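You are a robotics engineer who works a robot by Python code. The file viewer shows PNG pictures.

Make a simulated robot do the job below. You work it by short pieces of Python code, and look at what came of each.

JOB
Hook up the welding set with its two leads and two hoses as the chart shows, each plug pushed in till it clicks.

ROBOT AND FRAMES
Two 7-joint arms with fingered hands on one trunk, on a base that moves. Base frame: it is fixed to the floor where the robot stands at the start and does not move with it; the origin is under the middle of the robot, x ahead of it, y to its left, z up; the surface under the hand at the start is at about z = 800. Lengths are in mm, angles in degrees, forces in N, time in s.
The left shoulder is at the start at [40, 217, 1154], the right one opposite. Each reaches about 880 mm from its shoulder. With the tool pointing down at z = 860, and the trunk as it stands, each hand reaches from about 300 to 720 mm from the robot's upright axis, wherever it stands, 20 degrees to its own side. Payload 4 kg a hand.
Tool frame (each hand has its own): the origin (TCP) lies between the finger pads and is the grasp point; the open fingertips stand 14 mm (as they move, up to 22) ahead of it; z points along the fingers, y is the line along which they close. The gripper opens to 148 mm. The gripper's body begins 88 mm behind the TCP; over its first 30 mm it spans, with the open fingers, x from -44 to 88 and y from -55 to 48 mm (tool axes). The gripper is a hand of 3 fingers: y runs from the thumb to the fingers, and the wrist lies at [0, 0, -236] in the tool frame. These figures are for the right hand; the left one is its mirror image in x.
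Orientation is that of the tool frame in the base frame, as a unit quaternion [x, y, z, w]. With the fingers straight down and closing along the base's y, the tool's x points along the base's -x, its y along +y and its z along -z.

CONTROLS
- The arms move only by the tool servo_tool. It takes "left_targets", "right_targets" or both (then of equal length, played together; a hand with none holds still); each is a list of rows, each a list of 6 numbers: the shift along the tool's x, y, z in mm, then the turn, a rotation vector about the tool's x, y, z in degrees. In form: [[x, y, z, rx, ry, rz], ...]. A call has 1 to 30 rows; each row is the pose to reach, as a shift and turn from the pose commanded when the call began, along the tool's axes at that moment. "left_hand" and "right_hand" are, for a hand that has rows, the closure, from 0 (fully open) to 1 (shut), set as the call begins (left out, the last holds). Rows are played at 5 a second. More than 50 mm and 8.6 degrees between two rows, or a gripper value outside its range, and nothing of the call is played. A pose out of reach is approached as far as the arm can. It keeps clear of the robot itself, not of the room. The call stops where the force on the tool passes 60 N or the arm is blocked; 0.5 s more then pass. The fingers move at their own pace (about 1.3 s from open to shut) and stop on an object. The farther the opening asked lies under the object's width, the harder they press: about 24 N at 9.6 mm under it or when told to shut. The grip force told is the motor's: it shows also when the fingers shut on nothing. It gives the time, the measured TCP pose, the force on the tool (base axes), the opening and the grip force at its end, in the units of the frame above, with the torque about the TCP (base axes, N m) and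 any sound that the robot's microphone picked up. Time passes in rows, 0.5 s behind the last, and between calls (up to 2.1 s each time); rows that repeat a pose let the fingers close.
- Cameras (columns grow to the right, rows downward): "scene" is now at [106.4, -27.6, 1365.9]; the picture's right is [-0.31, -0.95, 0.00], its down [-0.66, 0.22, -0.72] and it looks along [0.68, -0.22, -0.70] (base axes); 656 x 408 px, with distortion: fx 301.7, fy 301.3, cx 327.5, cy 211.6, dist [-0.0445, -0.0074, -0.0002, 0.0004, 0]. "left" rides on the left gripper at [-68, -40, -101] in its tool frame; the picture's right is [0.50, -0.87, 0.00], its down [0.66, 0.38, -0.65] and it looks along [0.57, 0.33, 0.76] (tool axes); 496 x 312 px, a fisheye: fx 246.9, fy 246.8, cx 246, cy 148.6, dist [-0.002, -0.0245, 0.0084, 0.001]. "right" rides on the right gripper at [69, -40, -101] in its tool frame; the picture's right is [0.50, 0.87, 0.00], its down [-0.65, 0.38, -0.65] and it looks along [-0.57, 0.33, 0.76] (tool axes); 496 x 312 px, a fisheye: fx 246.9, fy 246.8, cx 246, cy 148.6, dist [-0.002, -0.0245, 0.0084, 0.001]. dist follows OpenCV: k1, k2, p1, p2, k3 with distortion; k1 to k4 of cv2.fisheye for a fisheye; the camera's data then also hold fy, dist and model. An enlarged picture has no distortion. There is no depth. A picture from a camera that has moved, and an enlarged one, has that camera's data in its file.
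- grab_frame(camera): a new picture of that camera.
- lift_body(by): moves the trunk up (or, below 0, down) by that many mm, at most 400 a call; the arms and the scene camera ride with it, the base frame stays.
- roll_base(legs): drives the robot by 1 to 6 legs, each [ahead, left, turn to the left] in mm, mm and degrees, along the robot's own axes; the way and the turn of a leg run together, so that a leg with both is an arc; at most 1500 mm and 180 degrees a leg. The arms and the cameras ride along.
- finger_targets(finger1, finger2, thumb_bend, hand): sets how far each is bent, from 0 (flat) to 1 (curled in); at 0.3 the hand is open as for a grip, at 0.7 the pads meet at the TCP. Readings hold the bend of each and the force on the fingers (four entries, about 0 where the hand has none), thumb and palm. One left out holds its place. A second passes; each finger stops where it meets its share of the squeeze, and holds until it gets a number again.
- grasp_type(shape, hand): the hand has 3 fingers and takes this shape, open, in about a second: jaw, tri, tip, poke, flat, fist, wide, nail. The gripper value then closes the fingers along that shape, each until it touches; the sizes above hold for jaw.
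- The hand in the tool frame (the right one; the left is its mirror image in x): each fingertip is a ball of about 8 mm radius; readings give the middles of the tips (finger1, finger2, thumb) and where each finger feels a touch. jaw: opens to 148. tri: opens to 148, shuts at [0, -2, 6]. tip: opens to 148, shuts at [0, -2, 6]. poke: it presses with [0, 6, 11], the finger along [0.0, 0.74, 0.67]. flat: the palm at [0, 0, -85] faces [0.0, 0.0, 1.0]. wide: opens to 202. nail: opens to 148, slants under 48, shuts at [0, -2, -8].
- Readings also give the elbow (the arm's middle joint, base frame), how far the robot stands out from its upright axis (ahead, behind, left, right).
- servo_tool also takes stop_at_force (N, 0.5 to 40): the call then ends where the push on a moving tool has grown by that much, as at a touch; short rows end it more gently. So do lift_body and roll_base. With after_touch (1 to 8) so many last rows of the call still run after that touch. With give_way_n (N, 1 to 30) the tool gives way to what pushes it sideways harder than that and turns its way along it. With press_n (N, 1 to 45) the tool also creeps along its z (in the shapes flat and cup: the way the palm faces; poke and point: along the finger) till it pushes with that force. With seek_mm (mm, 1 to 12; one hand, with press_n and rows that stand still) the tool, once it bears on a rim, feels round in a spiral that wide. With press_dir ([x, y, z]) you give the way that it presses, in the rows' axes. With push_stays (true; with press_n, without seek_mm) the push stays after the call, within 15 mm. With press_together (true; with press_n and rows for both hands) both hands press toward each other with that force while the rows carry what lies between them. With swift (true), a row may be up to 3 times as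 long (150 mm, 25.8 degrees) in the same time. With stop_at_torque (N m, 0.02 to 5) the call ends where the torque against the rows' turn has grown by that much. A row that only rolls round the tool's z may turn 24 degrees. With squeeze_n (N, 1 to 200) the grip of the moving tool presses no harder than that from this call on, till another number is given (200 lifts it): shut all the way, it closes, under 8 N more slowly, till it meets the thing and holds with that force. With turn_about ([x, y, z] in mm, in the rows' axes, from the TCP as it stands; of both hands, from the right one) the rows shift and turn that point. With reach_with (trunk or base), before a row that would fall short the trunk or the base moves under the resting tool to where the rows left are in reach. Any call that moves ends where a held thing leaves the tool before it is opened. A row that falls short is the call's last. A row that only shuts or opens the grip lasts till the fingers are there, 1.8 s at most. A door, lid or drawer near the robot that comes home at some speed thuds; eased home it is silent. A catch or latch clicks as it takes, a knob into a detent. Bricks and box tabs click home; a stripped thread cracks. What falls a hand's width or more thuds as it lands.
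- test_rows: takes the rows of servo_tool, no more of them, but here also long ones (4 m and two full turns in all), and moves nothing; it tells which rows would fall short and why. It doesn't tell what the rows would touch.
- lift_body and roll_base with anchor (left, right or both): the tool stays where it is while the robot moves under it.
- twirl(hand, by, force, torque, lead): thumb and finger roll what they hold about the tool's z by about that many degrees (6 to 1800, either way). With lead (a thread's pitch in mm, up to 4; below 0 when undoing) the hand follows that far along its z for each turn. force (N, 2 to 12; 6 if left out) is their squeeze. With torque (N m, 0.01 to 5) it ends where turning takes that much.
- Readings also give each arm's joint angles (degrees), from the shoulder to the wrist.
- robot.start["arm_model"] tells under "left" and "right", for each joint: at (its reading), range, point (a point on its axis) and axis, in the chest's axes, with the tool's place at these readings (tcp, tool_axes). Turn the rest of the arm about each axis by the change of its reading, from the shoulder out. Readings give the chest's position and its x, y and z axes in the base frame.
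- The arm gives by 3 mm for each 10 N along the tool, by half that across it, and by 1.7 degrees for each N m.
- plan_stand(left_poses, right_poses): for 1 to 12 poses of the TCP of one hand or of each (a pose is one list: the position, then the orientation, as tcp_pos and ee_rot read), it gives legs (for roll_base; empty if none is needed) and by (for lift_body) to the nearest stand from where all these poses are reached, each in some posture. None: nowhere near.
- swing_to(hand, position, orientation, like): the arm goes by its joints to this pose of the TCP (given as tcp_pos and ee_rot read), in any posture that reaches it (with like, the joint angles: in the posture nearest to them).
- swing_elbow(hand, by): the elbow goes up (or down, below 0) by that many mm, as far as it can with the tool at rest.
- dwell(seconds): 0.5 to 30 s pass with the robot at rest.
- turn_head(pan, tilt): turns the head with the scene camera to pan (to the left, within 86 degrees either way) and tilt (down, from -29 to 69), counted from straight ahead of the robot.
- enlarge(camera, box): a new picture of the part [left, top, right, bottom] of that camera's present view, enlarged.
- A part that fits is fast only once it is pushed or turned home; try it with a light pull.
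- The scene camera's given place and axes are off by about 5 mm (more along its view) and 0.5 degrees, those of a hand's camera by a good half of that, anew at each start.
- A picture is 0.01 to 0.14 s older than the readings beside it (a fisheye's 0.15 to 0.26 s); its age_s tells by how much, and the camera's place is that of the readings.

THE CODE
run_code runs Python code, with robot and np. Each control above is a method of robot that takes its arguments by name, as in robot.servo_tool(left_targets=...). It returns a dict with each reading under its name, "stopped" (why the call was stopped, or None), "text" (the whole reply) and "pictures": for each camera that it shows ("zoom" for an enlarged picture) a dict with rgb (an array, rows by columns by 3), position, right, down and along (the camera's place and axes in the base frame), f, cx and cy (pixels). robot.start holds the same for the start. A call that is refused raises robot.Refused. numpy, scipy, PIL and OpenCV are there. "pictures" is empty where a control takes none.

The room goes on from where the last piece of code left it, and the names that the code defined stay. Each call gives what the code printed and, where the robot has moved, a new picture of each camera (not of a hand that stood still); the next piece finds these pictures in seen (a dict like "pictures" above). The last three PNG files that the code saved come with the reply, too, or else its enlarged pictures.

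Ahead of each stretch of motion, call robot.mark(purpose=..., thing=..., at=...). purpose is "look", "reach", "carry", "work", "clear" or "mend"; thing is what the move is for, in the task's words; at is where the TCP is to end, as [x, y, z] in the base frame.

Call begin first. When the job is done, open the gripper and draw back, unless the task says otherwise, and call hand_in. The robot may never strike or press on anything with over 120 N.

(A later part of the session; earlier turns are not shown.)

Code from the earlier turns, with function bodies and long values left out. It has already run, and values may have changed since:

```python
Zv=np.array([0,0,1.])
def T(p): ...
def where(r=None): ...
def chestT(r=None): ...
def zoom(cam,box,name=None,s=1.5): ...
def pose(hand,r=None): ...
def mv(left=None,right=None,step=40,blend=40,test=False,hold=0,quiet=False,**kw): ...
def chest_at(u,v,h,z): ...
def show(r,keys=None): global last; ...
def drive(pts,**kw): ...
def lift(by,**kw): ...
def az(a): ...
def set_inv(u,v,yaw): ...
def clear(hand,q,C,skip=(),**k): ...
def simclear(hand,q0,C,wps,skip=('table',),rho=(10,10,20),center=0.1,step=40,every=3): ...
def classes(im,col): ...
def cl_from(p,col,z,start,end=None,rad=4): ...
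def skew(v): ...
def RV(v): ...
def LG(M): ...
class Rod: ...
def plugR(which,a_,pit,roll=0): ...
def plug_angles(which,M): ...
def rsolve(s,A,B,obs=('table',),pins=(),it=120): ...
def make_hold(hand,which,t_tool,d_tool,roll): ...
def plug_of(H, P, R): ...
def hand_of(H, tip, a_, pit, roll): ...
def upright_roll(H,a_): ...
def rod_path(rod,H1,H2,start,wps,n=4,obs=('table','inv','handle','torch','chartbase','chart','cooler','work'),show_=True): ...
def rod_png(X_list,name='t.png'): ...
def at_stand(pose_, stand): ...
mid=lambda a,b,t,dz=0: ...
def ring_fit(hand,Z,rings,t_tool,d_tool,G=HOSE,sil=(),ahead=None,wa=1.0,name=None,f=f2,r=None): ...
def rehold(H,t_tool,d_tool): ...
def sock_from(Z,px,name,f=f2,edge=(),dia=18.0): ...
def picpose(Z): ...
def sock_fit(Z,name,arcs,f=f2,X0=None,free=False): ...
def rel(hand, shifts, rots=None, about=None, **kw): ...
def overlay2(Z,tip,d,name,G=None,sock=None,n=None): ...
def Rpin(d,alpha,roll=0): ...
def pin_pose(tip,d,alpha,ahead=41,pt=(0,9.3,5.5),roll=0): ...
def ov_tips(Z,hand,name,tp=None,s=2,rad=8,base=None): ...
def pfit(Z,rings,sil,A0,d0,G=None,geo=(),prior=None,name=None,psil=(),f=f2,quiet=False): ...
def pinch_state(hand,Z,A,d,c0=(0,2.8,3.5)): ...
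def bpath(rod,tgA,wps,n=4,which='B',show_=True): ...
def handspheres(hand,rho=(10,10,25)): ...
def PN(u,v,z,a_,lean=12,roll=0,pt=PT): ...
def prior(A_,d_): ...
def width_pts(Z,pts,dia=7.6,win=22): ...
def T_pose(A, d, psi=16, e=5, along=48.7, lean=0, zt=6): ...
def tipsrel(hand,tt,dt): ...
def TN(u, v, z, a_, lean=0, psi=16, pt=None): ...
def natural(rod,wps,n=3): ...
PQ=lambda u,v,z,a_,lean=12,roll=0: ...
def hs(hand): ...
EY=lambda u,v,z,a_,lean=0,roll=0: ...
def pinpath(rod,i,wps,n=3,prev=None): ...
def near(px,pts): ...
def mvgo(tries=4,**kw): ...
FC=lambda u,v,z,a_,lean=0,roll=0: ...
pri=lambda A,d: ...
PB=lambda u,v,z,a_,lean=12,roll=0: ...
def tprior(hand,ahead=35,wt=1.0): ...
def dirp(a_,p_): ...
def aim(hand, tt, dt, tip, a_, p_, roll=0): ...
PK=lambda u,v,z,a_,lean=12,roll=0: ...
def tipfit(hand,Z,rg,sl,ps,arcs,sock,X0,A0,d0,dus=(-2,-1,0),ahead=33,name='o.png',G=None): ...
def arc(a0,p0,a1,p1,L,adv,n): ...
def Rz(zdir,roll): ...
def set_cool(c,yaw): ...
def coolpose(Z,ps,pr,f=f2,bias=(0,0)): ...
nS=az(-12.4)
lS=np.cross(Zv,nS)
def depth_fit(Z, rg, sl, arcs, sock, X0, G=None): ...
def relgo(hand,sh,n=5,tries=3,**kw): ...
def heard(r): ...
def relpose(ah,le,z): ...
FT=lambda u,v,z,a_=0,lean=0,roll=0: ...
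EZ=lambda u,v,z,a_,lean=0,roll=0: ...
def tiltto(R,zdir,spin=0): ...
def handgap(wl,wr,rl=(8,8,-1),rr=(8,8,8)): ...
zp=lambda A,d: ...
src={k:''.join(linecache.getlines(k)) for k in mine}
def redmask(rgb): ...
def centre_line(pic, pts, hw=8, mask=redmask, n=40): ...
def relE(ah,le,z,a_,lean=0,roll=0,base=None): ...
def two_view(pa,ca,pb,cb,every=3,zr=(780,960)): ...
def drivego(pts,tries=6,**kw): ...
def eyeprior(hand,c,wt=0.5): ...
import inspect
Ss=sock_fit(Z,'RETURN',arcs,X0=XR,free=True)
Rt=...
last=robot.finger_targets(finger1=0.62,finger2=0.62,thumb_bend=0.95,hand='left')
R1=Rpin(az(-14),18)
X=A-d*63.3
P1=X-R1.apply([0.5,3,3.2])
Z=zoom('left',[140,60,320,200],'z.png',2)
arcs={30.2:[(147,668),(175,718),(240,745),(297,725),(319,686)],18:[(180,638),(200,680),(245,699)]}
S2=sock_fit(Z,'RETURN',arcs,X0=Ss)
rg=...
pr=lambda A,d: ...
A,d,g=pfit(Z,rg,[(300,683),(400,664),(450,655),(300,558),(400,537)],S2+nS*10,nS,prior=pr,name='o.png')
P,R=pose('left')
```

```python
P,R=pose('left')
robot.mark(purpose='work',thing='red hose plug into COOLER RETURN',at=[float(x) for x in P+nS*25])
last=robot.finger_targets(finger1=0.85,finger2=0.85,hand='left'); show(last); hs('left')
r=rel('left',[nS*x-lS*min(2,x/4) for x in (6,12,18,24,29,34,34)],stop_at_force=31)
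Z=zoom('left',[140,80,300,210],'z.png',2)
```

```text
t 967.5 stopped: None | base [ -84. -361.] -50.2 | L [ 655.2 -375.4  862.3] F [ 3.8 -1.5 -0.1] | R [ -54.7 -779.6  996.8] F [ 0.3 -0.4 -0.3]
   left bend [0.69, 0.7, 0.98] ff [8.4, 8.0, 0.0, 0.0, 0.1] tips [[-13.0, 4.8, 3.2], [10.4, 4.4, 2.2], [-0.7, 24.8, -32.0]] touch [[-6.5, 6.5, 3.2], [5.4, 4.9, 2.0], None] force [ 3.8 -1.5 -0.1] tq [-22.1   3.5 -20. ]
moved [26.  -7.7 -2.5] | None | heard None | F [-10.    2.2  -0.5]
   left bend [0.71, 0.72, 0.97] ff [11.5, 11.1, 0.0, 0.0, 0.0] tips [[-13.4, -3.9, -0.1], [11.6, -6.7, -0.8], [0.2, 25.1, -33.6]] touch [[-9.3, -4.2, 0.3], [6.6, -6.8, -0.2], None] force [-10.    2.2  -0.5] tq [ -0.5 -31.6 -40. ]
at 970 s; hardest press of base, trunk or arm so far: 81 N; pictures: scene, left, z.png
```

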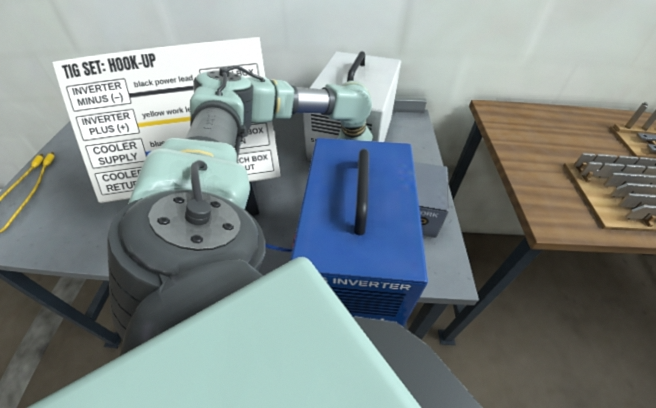

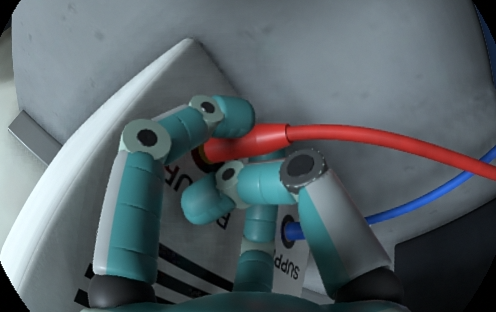

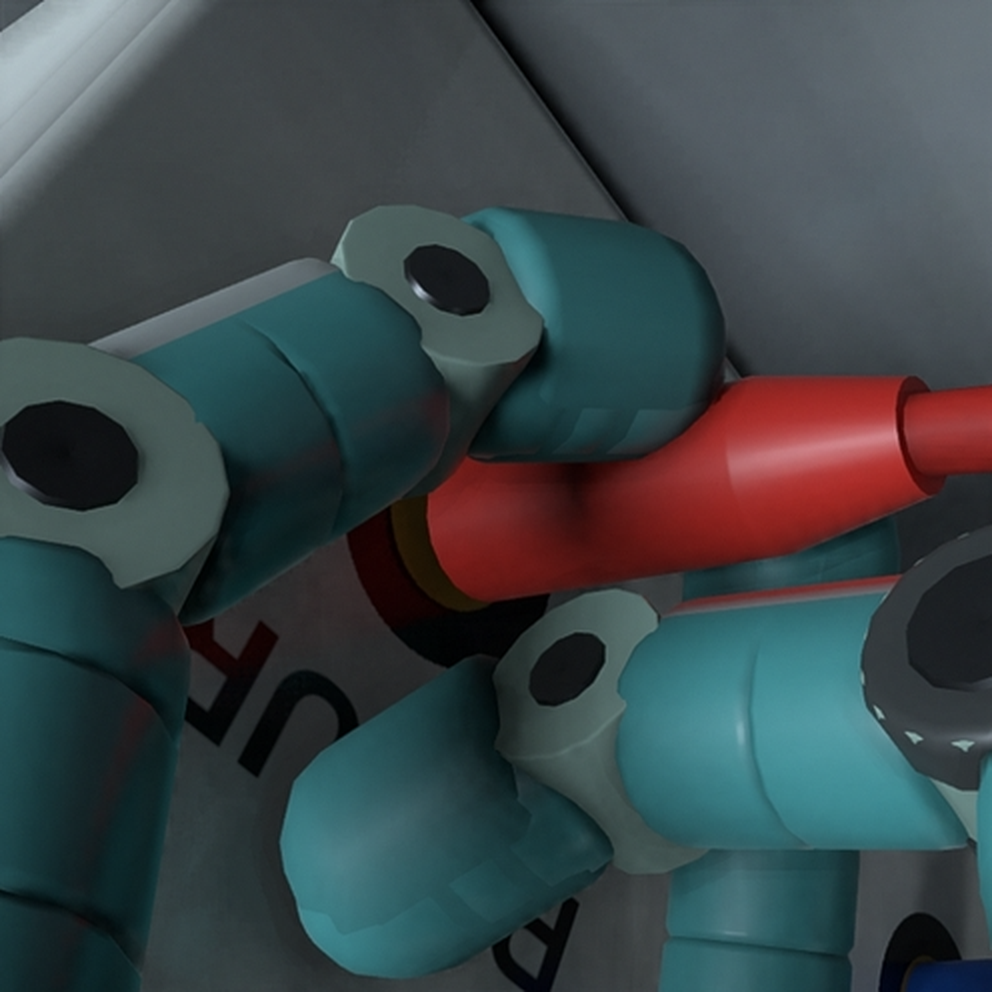

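```python
robot.mark(purpose='mend',thing='red hose plug: grip behind its rear shoulder',at=[float(x) for x in P1-nS*4])
last=robot.finger_targets(finger1=0.63,finger2=0.63,thumb_bend=0.9,hand='left'); show(last); hs('left')
R2_=Rpin(az(-14),18); X=A-d*67; P2=X-R2_.apply([0.5,3,2.5]); print(T(P2))
r=mv(left=[(P2,R2_)],step=14,hold=1,stop_at_force=4,squeeze_n=70)
Z=zoom('left',[140,60,320,200],'z.png',2); hs('left')
```

```text
t 971.0 stopped: None | base [ -84. -361.] -50.2 | L [ 686.3 -381.9  862.7] F [-2.7  2.5  0.7] | R [ -54.9 -779.7  996.6] F [ 0.   0.5 -0.1]
   left bend [0.63, 0.63, 0.91] ff [0.1, 3.2, 0.1, 0.0, 0.0] tips [[-19.0, 9.5, 4.6], [19.8, 7.7, 5.7], [-0.4, 22.1, -25.6]] touch [None, [34.4, 25.4, -7.4], None] force [-2.7  2.5  0.7] tq [-35.7 -53.2 170. ]
[ 649.9 -375.4  862.5]
t 973.3 stopped: None | base [ -84. -361.] -50.2 | L [ 647.3 -375.9  862.9] F [0.6 0.1 0.3] | R [ -54.5 -780.1  996.4] F [0.1 0.1 0.4]
left at [ 647.3 -375.9  862.9] err [-2.6 -0.4  0.4] deg 0.3 elbow [ 446.3 -125.1 1177.2] q [62.1, 73.2, -80.0, 89.7, 86.8, -74.2, 79.5]
   left bend [0.63, 0.63, 0.91] ff [0.0, 0.1, 0.1, 0.1, 0.0] tips [[-18.3, 10.0, 6.6], [18.8, 10.0, 5.3], [0.2, 22.3, -21.2]] touch None force [0.6 0.1 0.3] tq [-12.5   6.5  10. ]
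at 973 s; hardest press of base, trunk or arm so far: 81 N; pictures: scene, left, z.png
```

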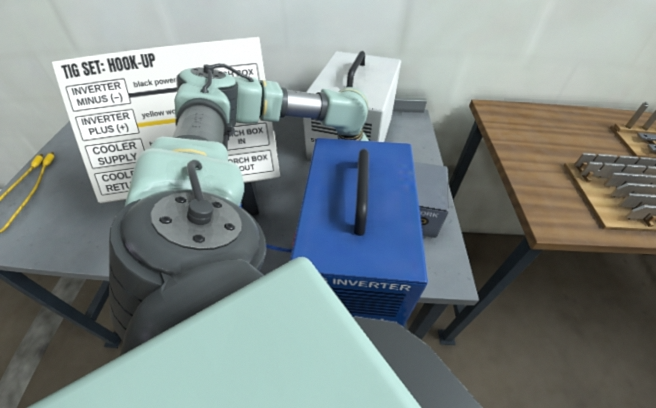

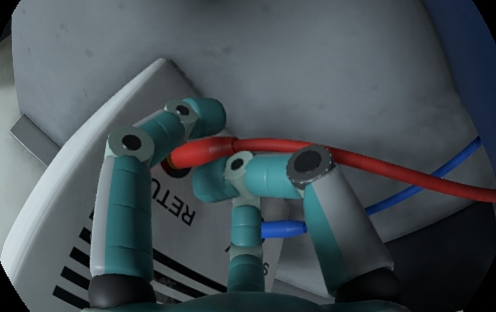

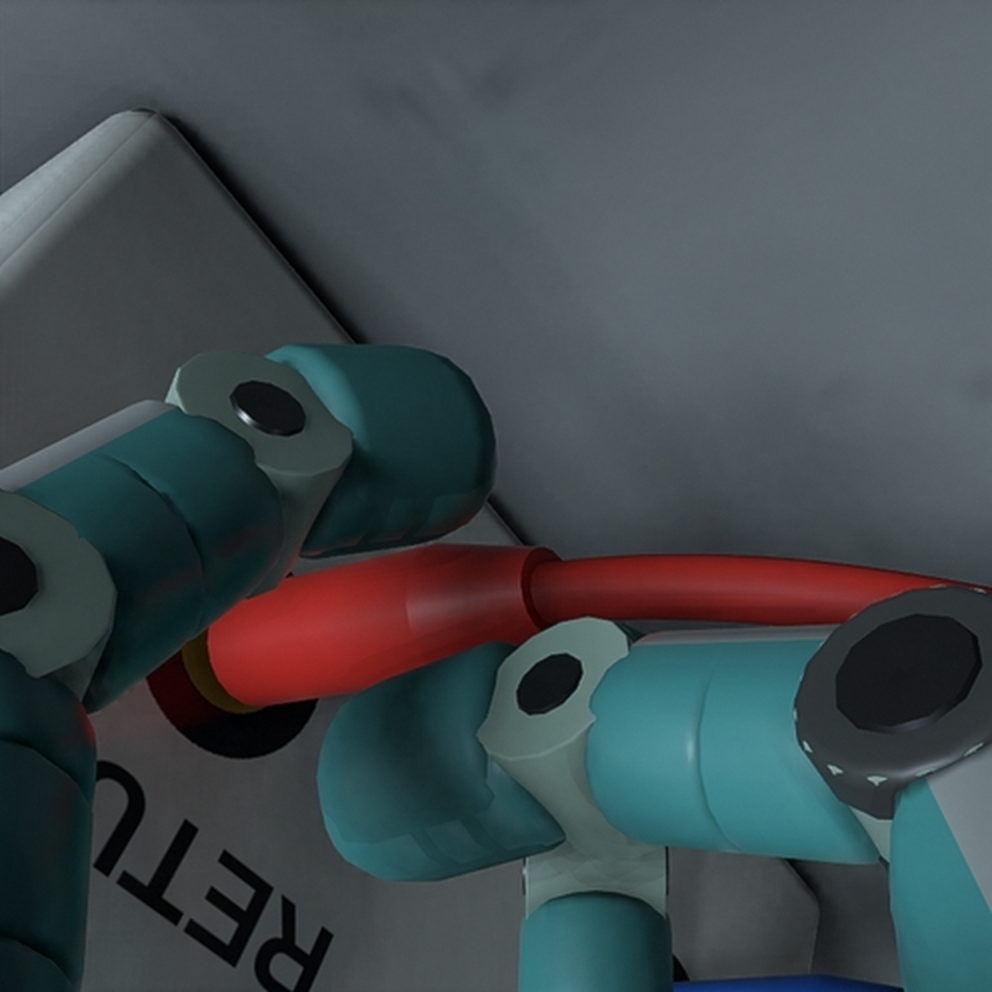

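```python
arcs={30.2:[(149,682),(180,735),(240,757),(297,735),(317,700)],18:[(183,650),(200,690),(240,713)]}
S2=sock_fit(Z,'RETURN',arcs,X0=Ss)
rg={'tail':[(538,547),(521,578),(528,613),(540,628)],'face':[(225,613),(208,645),(222,685),(258,707)],'cone':[(407,598),(413,628)]}
pr=lambda A,d:list(0.7*((S2-A)-d*((S2-A)@d)))
A,d,g=pfit(Z,rg,[(290,702),(350,693),(310,572),(410,549)],S2+nS*10,nS,prior=pr,name='o.png')
print(((A-S2)@np.c_[nS,lS,Zv]).round(1)); pinch_state('left',Z,A,d)
P,R=pose('left'); print(R.inv().apply(A-d*62.7-P))
```

```text
socket [ 707.2 -390.6  861.7] rms 0.20
pfit rms 0.30 tip [ 718.2 -392.9  862.1] az -15.3 pitch -0.3 {}
[11.3  0.1  0.4]
  in hand: tip [ 2.1 66.8 22. ] a_rel 17.9 yaw -1.1 ahead 66.5 pivot [3.4 3.5 1.6]
[2.  9.6 3.6]
at 973 s; hardest press of base, trunk or arm so far: 81 N; pictures: o.png
```

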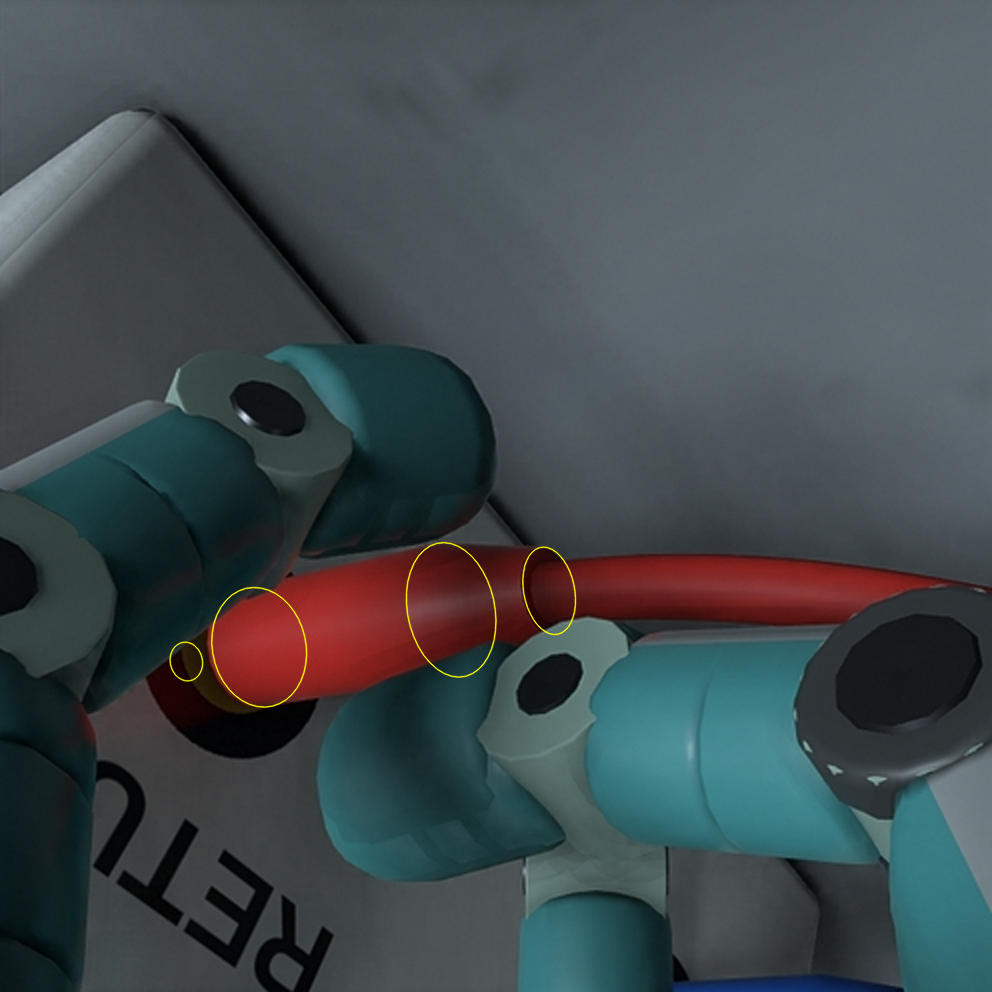

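```python
robot.mark(purpose='work',thing='red hose plug into COOLER RETURN',at=[float(x) for x in P+nS*25])
last=robot.finger_targets(finger1=0.88,finger2=0.88,hand='left'); show(last); hs('left')
Z=zoom('left',[140,60,320,200],'z.png',2)
```

```text
t 974.7 stopped: None | base [ -84. -361.] -50.2 | L [ 650.3 -377.8  862.3] F [ 3.8 -1.   0.4] | R [ -54.6 -777.4  996.1] F [-0.3 -0.4 -0.4]
   left bend [0.71, 0.7, 0.92] ff [5.5, 6.7, 0.0, 0.0, 0.0] tips [[-8.6, 3.2, 1.0], [10.6, 3.6, 1.8], [0.7, 20.7, -23.6]] touch [[-4.0, 5.4, 2.0], [5.8, 5.1, 2.8], None] force [ 3.8 -1.   0.4] tq [ -7.  -44.2   0. ]
at 975 s; hardest press of base, trunk or arm so far: 81 N; pictures: scene, z.png
```

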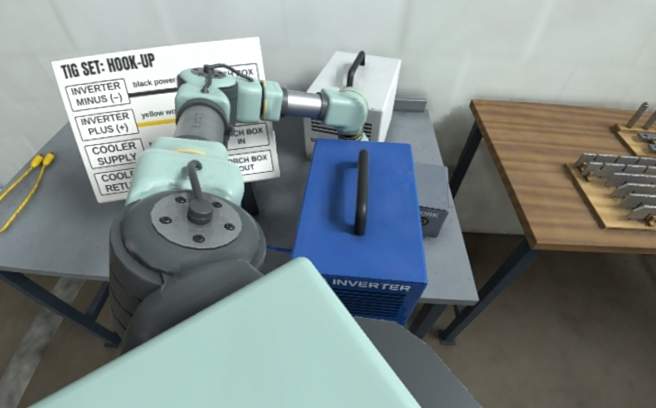

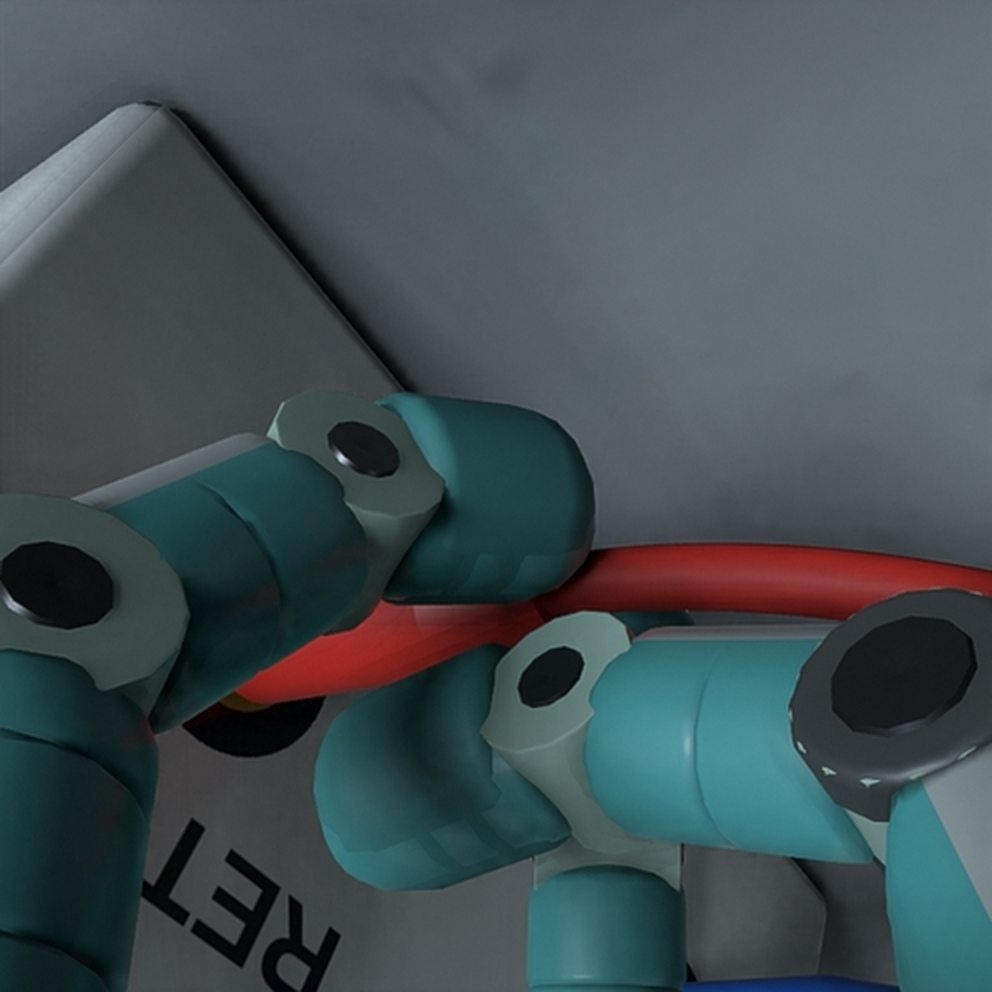

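```python
r=rel('left',[nS*x-lS*min(1.5,x/4) for x in (5,10,13,13)],stop_at_force=31)
last=robot.finger_targets(finger1=0.95,finger2=0.95,hand='left'); show(last); hs('left')
Z=zoom('left',[140,60,320,200],'z.png',2)
```

```text
moved [ 7.4 -2.8 -0.4] | None | heard None | F [-7.5  4.   0.2]
   left bend [0.73, 0.71, 0.94] ff [7.4, 10.5, 0.0, 0.0, 0.1] tips [[-9.1, -2.7, -1.3], [12.6, -3.8, -0.2], [-0.4, 20.4, -24.0]] touch [[-3.1, -2.8, -0.1], [5.9, -1.8, 2.0], None] force [-7.5  4.   0.2] tq [ -7.  -44.2  20. ]
t 977.5 stopped: None | base [ -84. -361.] -50.2 | L [ 659.  -381.7  862.5] F [-5.7  3.9  0.3] | R [ -55.  -779.2  995.9] F [-0.7  0.2 -0.1]
   left bend [0.73, 0.72, 0.93] ff [8.9, 11.3, 0.1, 0.0, 0.0] tips [[-7.7, -4.9, -2.0], [11.4, -3.8, -0.7], [-1.2, 21.4, -23.8]] touch [[-2.6, -4.2, -1.0], [6.6, -2.5, 0.1], None] force [-5.7  3.9  0.3] tq [ -3.5 -22.1 -10. ]
at 978 s; hardest press of base, trunk or arm so far: 81 N; pictures: scene, left, z.png
```

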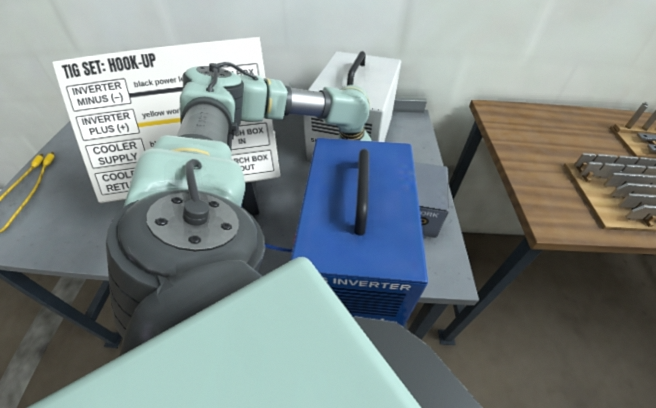

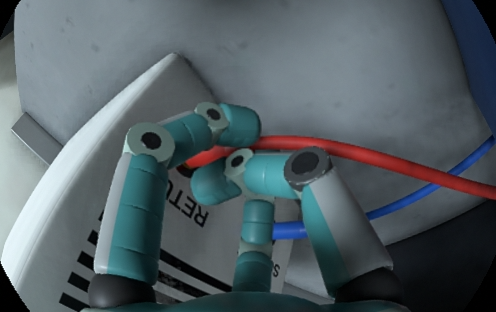

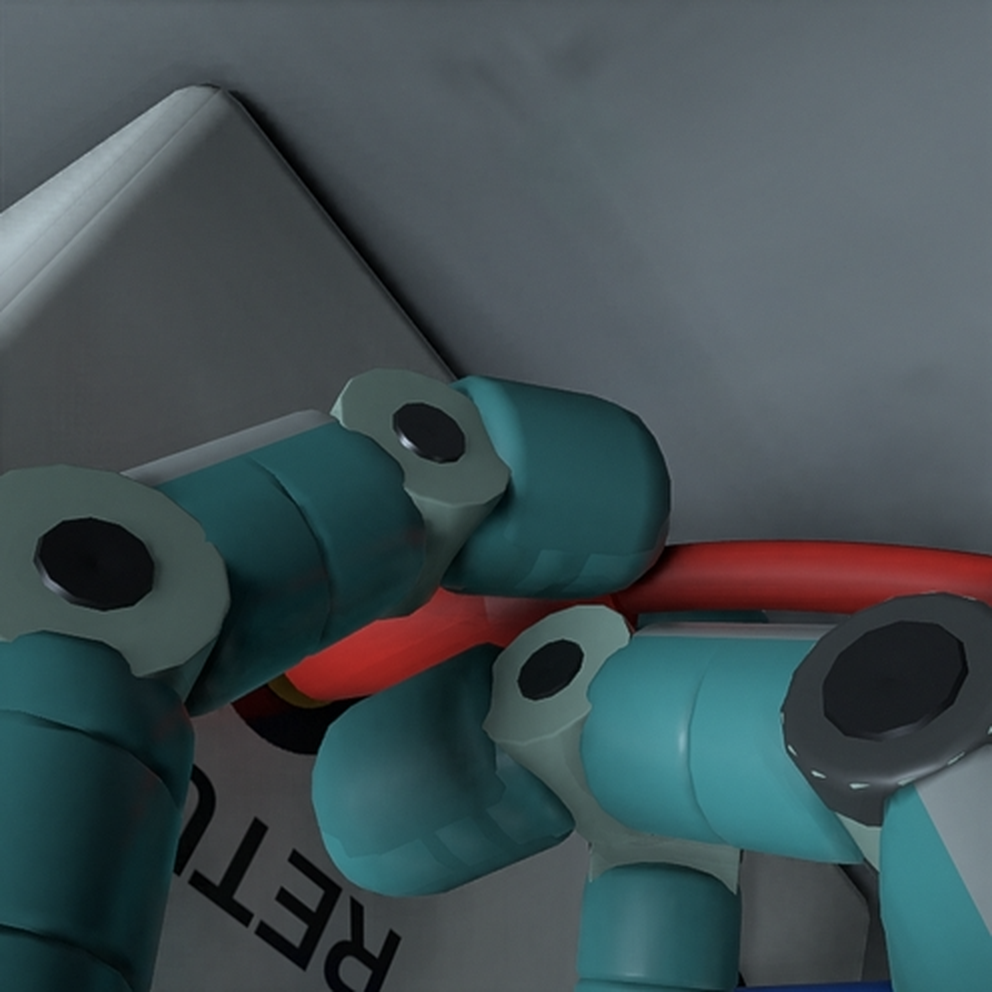

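```python
r=rel('left',[nS*x+lS*0.8*min(1,x/10) for x in (5,10,15,19,23,23)],stop_at_force=27)
Z=zoom('left',[140,60,320,200],'z.png',2)
```

```text
moved [14.7 -2.1 -1.8] | None | heard snap | F [-23.    8.6  -0.7]
   left bend [0.76, 0.74, 0.92] ff [12.7, 15.3, 0.0, 0.0, 0.1] tips [[-8.0, -12.7, -6.1], [12.4, -13.1, -5.3], [-1.2, 21.4, -23.8]] touch [[-3.3, -12.2, -4.4], [6.9, -11.9, -4.2], None] force [-23.    8.6  -0.7] tq [-39.2 -75.3  40. ]
    ['heard: snap']
at 979 s; hardest press of base, trunk or arm so far: 81 N; pictures: scene, left, z.png
```

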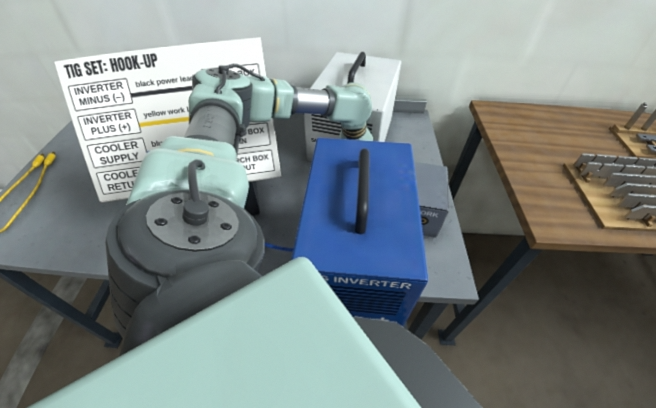

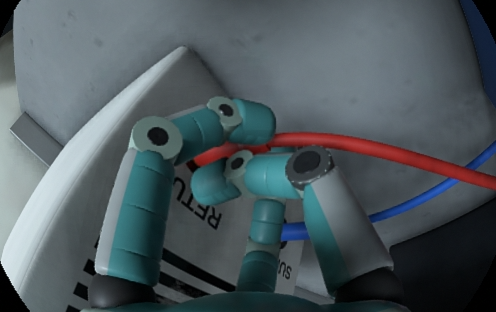

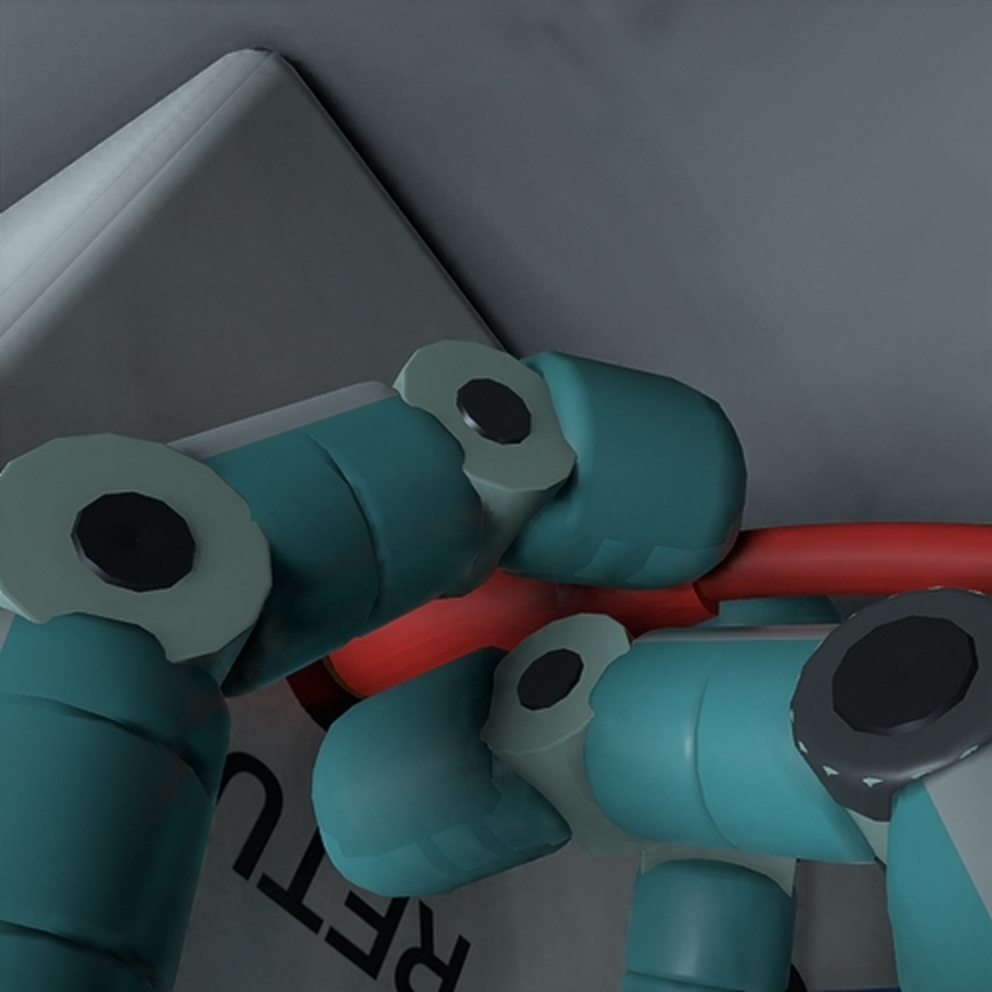

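```python
P,R=pose('left')
robot.mark(purpose='work',thing='red hose plug in COOLER RETURN (light pull)',at=[float(x) for x in P-nS*22])
r=rel('left',[-nS*x for x in (9,18,26,32,32)])
Z=zoom('left',[140,60,320,200],'z1.png',2)
```

```text
moved [-17.8   3.4   1.7] | None | heard None | F [ 7.6 -1.2 -0.5]
   left bend [0.72, 0.7, 0.92] ff [7.1, 9.0, 0.0, 0.0, 0.1] tips [[-8.4, 1.8, 0.1], [12.5, 2.6, 1.1], [-0.1, 21.1, -26.4]] touch [[-3.6, 2.6, 1.7], [6.4, 3.6, 1.9], None] force [ 7.6 -1.2 -0.5] tq [ 28.6   9.  -10. ]
at 980 s; hardest press of base, trunk or arm so far: 81 N; pictures: scene, right, left, z1.png
```

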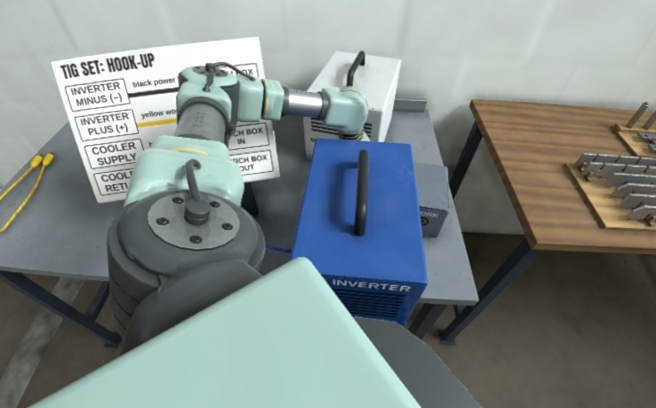

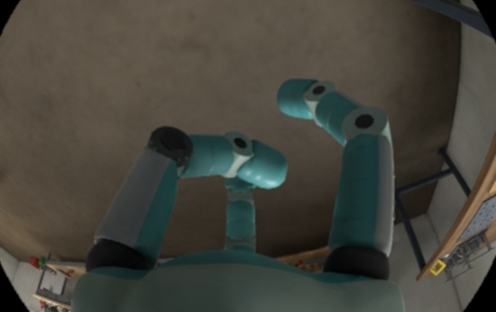

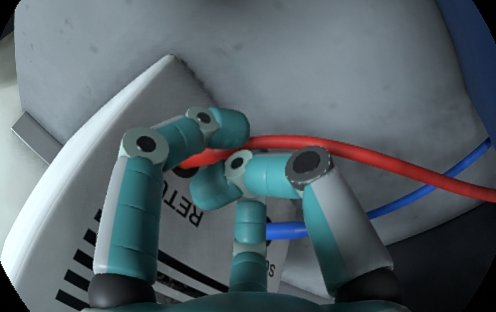

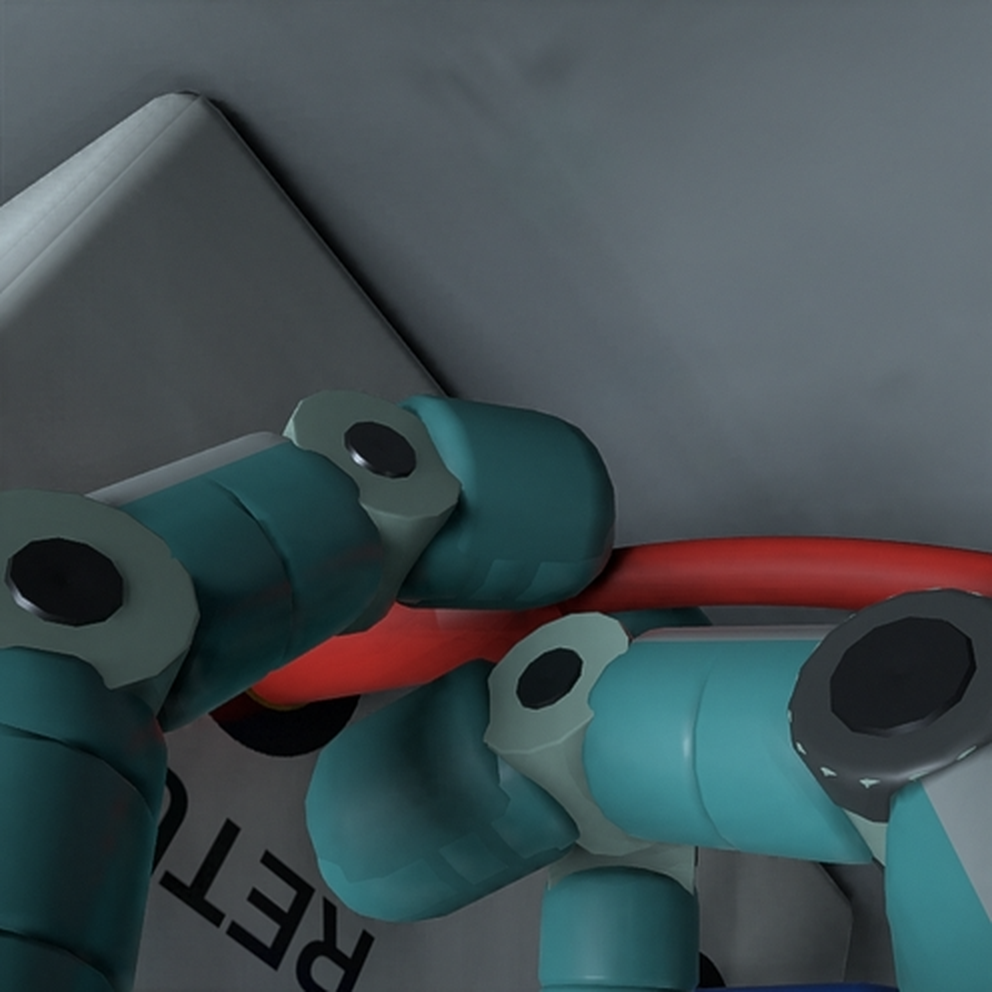

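```python
import re
def txt(k):
    v=src[k]; return v if isinstance(v,str) else ''.join(v[2]) if isinstance(v,tuple) else str(v)
hits=[k for k in src if re.search(r"thing='[^']*inverter",txt(k),re.I)]
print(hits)
for k in hits[-9:]: print('-----',k); print(txt(k)[:1500])
```

```text
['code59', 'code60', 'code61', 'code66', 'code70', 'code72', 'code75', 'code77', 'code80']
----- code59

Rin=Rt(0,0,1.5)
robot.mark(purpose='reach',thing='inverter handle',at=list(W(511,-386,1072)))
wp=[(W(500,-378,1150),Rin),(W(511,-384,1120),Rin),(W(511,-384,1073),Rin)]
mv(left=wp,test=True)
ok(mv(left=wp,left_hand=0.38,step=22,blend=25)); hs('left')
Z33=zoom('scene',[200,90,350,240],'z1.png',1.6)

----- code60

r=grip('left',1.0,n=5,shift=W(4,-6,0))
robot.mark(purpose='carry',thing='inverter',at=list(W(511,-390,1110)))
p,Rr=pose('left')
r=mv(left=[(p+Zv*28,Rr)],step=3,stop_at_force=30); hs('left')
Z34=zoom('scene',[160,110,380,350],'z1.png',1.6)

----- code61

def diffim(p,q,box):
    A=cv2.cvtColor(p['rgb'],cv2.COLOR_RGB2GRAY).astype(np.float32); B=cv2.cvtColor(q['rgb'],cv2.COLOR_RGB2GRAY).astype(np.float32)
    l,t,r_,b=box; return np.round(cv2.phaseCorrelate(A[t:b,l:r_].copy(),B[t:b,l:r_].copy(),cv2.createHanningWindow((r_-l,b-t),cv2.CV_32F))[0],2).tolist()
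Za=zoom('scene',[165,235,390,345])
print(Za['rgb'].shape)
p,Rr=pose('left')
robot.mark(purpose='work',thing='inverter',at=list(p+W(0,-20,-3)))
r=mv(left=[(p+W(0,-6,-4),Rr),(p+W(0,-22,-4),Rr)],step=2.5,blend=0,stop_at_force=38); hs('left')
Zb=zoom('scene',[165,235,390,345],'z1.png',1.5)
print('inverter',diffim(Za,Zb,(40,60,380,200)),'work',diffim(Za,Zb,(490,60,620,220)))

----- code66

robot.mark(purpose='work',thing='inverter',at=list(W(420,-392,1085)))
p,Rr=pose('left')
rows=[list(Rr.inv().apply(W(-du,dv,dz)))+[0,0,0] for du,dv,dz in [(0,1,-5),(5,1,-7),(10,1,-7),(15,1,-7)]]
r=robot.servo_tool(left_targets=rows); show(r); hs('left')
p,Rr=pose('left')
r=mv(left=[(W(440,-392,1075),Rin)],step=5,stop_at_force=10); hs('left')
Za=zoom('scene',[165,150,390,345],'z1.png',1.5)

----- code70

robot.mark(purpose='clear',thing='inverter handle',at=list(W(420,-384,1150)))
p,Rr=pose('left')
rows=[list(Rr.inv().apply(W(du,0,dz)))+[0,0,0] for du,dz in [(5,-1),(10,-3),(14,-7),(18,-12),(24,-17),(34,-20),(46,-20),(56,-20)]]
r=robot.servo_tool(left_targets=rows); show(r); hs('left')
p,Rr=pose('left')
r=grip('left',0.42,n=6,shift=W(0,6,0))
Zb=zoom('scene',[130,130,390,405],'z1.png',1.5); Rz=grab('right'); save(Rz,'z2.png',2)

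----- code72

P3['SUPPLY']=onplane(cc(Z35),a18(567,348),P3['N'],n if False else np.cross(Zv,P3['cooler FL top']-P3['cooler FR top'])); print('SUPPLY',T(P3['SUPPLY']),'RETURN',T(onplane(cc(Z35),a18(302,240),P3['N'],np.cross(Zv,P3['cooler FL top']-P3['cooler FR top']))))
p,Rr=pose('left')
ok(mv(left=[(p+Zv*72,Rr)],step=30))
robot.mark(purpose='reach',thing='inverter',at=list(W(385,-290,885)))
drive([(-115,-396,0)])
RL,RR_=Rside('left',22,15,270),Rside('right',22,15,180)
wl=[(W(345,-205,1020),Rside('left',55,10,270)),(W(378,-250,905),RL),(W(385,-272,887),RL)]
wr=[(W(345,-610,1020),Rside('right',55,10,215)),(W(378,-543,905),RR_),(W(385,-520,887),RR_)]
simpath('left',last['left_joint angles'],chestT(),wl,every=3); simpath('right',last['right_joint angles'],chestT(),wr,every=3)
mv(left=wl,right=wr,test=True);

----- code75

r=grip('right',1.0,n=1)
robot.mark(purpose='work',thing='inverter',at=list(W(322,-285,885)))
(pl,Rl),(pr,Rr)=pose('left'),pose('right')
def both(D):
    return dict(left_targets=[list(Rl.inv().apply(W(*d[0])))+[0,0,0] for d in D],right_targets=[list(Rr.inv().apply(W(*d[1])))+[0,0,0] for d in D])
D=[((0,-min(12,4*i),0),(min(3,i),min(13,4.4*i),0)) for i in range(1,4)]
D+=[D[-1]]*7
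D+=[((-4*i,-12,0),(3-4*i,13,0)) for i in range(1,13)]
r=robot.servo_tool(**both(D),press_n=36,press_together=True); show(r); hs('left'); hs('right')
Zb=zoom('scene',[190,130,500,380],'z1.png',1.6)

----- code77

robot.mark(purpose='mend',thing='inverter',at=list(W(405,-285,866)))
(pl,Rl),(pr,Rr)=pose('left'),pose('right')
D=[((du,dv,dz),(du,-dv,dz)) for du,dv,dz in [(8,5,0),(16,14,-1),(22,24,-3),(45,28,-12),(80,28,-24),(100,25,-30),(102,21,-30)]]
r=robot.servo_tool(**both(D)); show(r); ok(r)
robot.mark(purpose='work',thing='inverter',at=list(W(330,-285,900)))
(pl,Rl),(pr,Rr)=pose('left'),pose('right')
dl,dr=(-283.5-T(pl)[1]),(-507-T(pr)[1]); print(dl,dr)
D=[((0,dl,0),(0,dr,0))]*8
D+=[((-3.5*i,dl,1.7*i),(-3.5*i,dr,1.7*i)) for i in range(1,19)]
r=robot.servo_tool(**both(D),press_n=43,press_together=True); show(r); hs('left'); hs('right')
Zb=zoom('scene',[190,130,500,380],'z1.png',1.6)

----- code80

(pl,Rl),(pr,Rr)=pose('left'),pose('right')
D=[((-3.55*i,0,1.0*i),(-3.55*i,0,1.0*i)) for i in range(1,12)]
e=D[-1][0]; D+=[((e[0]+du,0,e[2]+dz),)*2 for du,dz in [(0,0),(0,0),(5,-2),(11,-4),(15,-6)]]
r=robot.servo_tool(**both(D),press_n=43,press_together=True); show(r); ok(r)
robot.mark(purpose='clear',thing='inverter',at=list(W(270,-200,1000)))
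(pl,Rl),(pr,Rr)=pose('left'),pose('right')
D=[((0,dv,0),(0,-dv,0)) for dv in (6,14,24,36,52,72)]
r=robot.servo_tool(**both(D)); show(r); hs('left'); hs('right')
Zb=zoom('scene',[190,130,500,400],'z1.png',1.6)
at 980 s; hardest press of base, trunk or arm so far: 81 N; pictures: none, as the robot has not moved
```

```python
ks=[k for k in src if re.search(r"inverter",txt(k),re.I)]
print(ks)
for k in ['code62','code63','code64','code65','code67','code68','code69','code81','code82']: print('-----',k); print(txt(k)[:900])
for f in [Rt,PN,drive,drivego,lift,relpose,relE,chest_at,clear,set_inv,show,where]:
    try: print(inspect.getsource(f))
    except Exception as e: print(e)
```

```text
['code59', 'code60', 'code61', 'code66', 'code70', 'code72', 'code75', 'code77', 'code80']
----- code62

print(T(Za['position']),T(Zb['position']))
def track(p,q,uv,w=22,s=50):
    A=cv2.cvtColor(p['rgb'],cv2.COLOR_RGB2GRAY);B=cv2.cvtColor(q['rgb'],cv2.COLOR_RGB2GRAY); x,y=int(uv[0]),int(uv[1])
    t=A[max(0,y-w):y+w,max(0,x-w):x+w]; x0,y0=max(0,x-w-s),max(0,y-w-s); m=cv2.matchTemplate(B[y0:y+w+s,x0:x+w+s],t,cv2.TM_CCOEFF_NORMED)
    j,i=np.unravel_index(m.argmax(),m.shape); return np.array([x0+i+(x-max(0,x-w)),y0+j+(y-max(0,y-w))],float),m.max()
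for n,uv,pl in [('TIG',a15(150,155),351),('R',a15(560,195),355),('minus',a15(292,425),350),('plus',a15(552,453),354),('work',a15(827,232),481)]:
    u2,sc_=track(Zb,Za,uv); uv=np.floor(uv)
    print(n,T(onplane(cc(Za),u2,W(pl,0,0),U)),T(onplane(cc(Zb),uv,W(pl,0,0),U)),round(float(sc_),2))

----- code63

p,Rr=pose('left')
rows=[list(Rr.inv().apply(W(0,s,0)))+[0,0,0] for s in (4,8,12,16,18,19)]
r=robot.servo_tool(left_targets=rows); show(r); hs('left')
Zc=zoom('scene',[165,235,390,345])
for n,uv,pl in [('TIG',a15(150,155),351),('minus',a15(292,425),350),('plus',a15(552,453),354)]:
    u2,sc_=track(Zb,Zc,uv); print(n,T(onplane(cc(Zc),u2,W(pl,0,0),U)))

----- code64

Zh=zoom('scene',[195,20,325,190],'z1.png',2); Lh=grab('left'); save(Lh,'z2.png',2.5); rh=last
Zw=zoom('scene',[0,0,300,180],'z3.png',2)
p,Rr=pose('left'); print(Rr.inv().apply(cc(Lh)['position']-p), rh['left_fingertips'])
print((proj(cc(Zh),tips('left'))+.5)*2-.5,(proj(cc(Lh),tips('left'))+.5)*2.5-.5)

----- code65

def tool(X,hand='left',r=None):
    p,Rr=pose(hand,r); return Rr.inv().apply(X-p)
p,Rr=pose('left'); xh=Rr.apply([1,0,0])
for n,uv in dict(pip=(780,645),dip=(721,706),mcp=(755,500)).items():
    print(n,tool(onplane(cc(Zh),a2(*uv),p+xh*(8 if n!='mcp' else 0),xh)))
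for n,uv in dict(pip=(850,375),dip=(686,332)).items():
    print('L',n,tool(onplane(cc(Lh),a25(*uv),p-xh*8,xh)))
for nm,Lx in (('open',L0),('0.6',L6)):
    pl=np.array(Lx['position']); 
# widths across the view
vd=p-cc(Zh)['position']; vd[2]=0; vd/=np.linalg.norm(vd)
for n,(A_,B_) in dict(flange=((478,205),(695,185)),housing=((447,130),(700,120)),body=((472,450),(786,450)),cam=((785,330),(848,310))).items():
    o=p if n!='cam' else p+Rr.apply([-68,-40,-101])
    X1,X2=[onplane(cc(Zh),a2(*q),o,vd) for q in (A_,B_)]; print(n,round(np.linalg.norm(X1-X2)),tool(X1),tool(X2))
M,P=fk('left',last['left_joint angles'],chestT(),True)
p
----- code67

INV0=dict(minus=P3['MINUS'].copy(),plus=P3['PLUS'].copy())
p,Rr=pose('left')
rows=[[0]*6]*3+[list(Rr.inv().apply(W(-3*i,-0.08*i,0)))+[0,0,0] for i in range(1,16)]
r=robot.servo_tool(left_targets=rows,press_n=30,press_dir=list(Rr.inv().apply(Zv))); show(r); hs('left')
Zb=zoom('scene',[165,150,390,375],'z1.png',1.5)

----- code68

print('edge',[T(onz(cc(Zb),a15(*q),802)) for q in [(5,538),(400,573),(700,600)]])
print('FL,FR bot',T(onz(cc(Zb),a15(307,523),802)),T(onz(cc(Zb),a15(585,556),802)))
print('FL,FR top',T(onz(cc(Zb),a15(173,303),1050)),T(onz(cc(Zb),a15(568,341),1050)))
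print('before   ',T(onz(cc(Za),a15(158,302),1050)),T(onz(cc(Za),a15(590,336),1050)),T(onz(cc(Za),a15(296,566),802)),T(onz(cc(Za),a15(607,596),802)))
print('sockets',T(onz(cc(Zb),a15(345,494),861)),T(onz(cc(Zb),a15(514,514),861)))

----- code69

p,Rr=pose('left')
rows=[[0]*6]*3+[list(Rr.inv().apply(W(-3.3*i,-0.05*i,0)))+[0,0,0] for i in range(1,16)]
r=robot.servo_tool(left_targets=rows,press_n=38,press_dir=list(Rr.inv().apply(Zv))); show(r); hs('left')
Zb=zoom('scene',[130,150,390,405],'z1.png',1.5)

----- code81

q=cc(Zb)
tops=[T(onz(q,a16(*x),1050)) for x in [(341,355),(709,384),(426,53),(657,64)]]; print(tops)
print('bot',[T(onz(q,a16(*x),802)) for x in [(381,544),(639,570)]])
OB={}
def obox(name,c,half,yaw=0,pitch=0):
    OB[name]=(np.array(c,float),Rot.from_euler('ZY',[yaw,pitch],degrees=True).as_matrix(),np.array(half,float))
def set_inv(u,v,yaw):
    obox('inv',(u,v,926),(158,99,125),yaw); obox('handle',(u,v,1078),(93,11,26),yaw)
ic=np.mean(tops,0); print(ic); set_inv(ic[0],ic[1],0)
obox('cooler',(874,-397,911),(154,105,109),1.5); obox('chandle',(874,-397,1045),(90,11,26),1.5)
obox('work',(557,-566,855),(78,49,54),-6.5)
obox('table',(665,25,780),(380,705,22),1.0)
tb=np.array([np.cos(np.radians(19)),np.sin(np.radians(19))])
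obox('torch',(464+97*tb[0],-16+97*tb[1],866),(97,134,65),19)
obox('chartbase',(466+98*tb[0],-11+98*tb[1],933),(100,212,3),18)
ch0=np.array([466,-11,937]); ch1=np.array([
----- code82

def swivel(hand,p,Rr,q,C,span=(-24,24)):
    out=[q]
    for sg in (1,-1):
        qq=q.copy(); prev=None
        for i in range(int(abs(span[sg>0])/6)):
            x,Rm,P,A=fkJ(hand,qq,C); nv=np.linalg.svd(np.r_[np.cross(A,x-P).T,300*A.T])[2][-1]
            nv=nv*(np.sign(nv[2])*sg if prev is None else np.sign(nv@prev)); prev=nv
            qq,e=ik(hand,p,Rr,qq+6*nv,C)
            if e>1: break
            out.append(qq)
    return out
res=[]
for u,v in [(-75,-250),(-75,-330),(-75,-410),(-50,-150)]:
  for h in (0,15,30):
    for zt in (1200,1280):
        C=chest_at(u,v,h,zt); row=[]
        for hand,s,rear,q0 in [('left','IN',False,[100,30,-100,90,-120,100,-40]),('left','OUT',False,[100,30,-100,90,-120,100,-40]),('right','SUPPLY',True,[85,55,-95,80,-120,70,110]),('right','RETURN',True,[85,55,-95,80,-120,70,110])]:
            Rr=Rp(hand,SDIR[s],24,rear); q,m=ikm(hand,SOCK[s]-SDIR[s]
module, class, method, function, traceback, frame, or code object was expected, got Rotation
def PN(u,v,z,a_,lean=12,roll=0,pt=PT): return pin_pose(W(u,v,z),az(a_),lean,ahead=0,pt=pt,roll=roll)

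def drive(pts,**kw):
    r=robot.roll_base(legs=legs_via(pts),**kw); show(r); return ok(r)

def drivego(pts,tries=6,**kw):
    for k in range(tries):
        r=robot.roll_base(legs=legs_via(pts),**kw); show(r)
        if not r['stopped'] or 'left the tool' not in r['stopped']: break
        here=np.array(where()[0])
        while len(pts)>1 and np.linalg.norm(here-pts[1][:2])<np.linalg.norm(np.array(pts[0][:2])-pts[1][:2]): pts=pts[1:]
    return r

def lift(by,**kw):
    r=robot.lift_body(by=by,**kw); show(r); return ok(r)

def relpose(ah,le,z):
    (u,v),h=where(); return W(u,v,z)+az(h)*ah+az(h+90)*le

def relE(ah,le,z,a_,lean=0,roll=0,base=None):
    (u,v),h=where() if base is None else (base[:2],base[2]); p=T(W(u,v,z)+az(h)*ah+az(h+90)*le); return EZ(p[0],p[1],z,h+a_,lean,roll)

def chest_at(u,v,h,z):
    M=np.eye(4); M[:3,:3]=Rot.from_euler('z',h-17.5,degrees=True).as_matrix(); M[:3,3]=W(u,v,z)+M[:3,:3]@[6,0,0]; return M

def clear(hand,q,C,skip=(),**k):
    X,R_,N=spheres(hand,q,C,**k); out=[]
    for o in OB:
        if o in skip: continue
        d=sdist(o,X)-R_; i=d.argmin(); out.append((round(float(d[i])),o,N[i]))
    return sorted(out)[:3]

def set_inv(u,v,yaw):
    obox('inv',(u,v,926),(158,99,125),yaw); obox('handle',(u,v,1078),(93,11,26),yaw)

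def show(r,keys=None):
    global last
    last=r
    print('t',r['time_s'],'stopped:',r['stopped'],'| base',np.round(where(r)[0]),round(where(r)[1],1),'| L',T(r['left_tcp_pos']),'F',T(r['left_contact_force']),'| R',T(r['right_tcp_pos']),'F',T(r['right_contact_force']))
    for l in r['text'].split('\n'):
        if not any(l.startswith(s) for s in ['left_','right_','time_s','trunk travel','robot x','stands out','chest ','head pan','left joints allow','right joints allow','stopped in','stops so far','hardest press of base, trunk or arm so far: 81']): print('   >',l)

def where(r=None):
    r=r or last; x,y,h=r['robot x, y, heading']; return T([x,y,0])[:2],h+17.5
at 980 s; hardest press of base, trunk or arm so far: 81 N; pictures: none, as the robot has not moved
```

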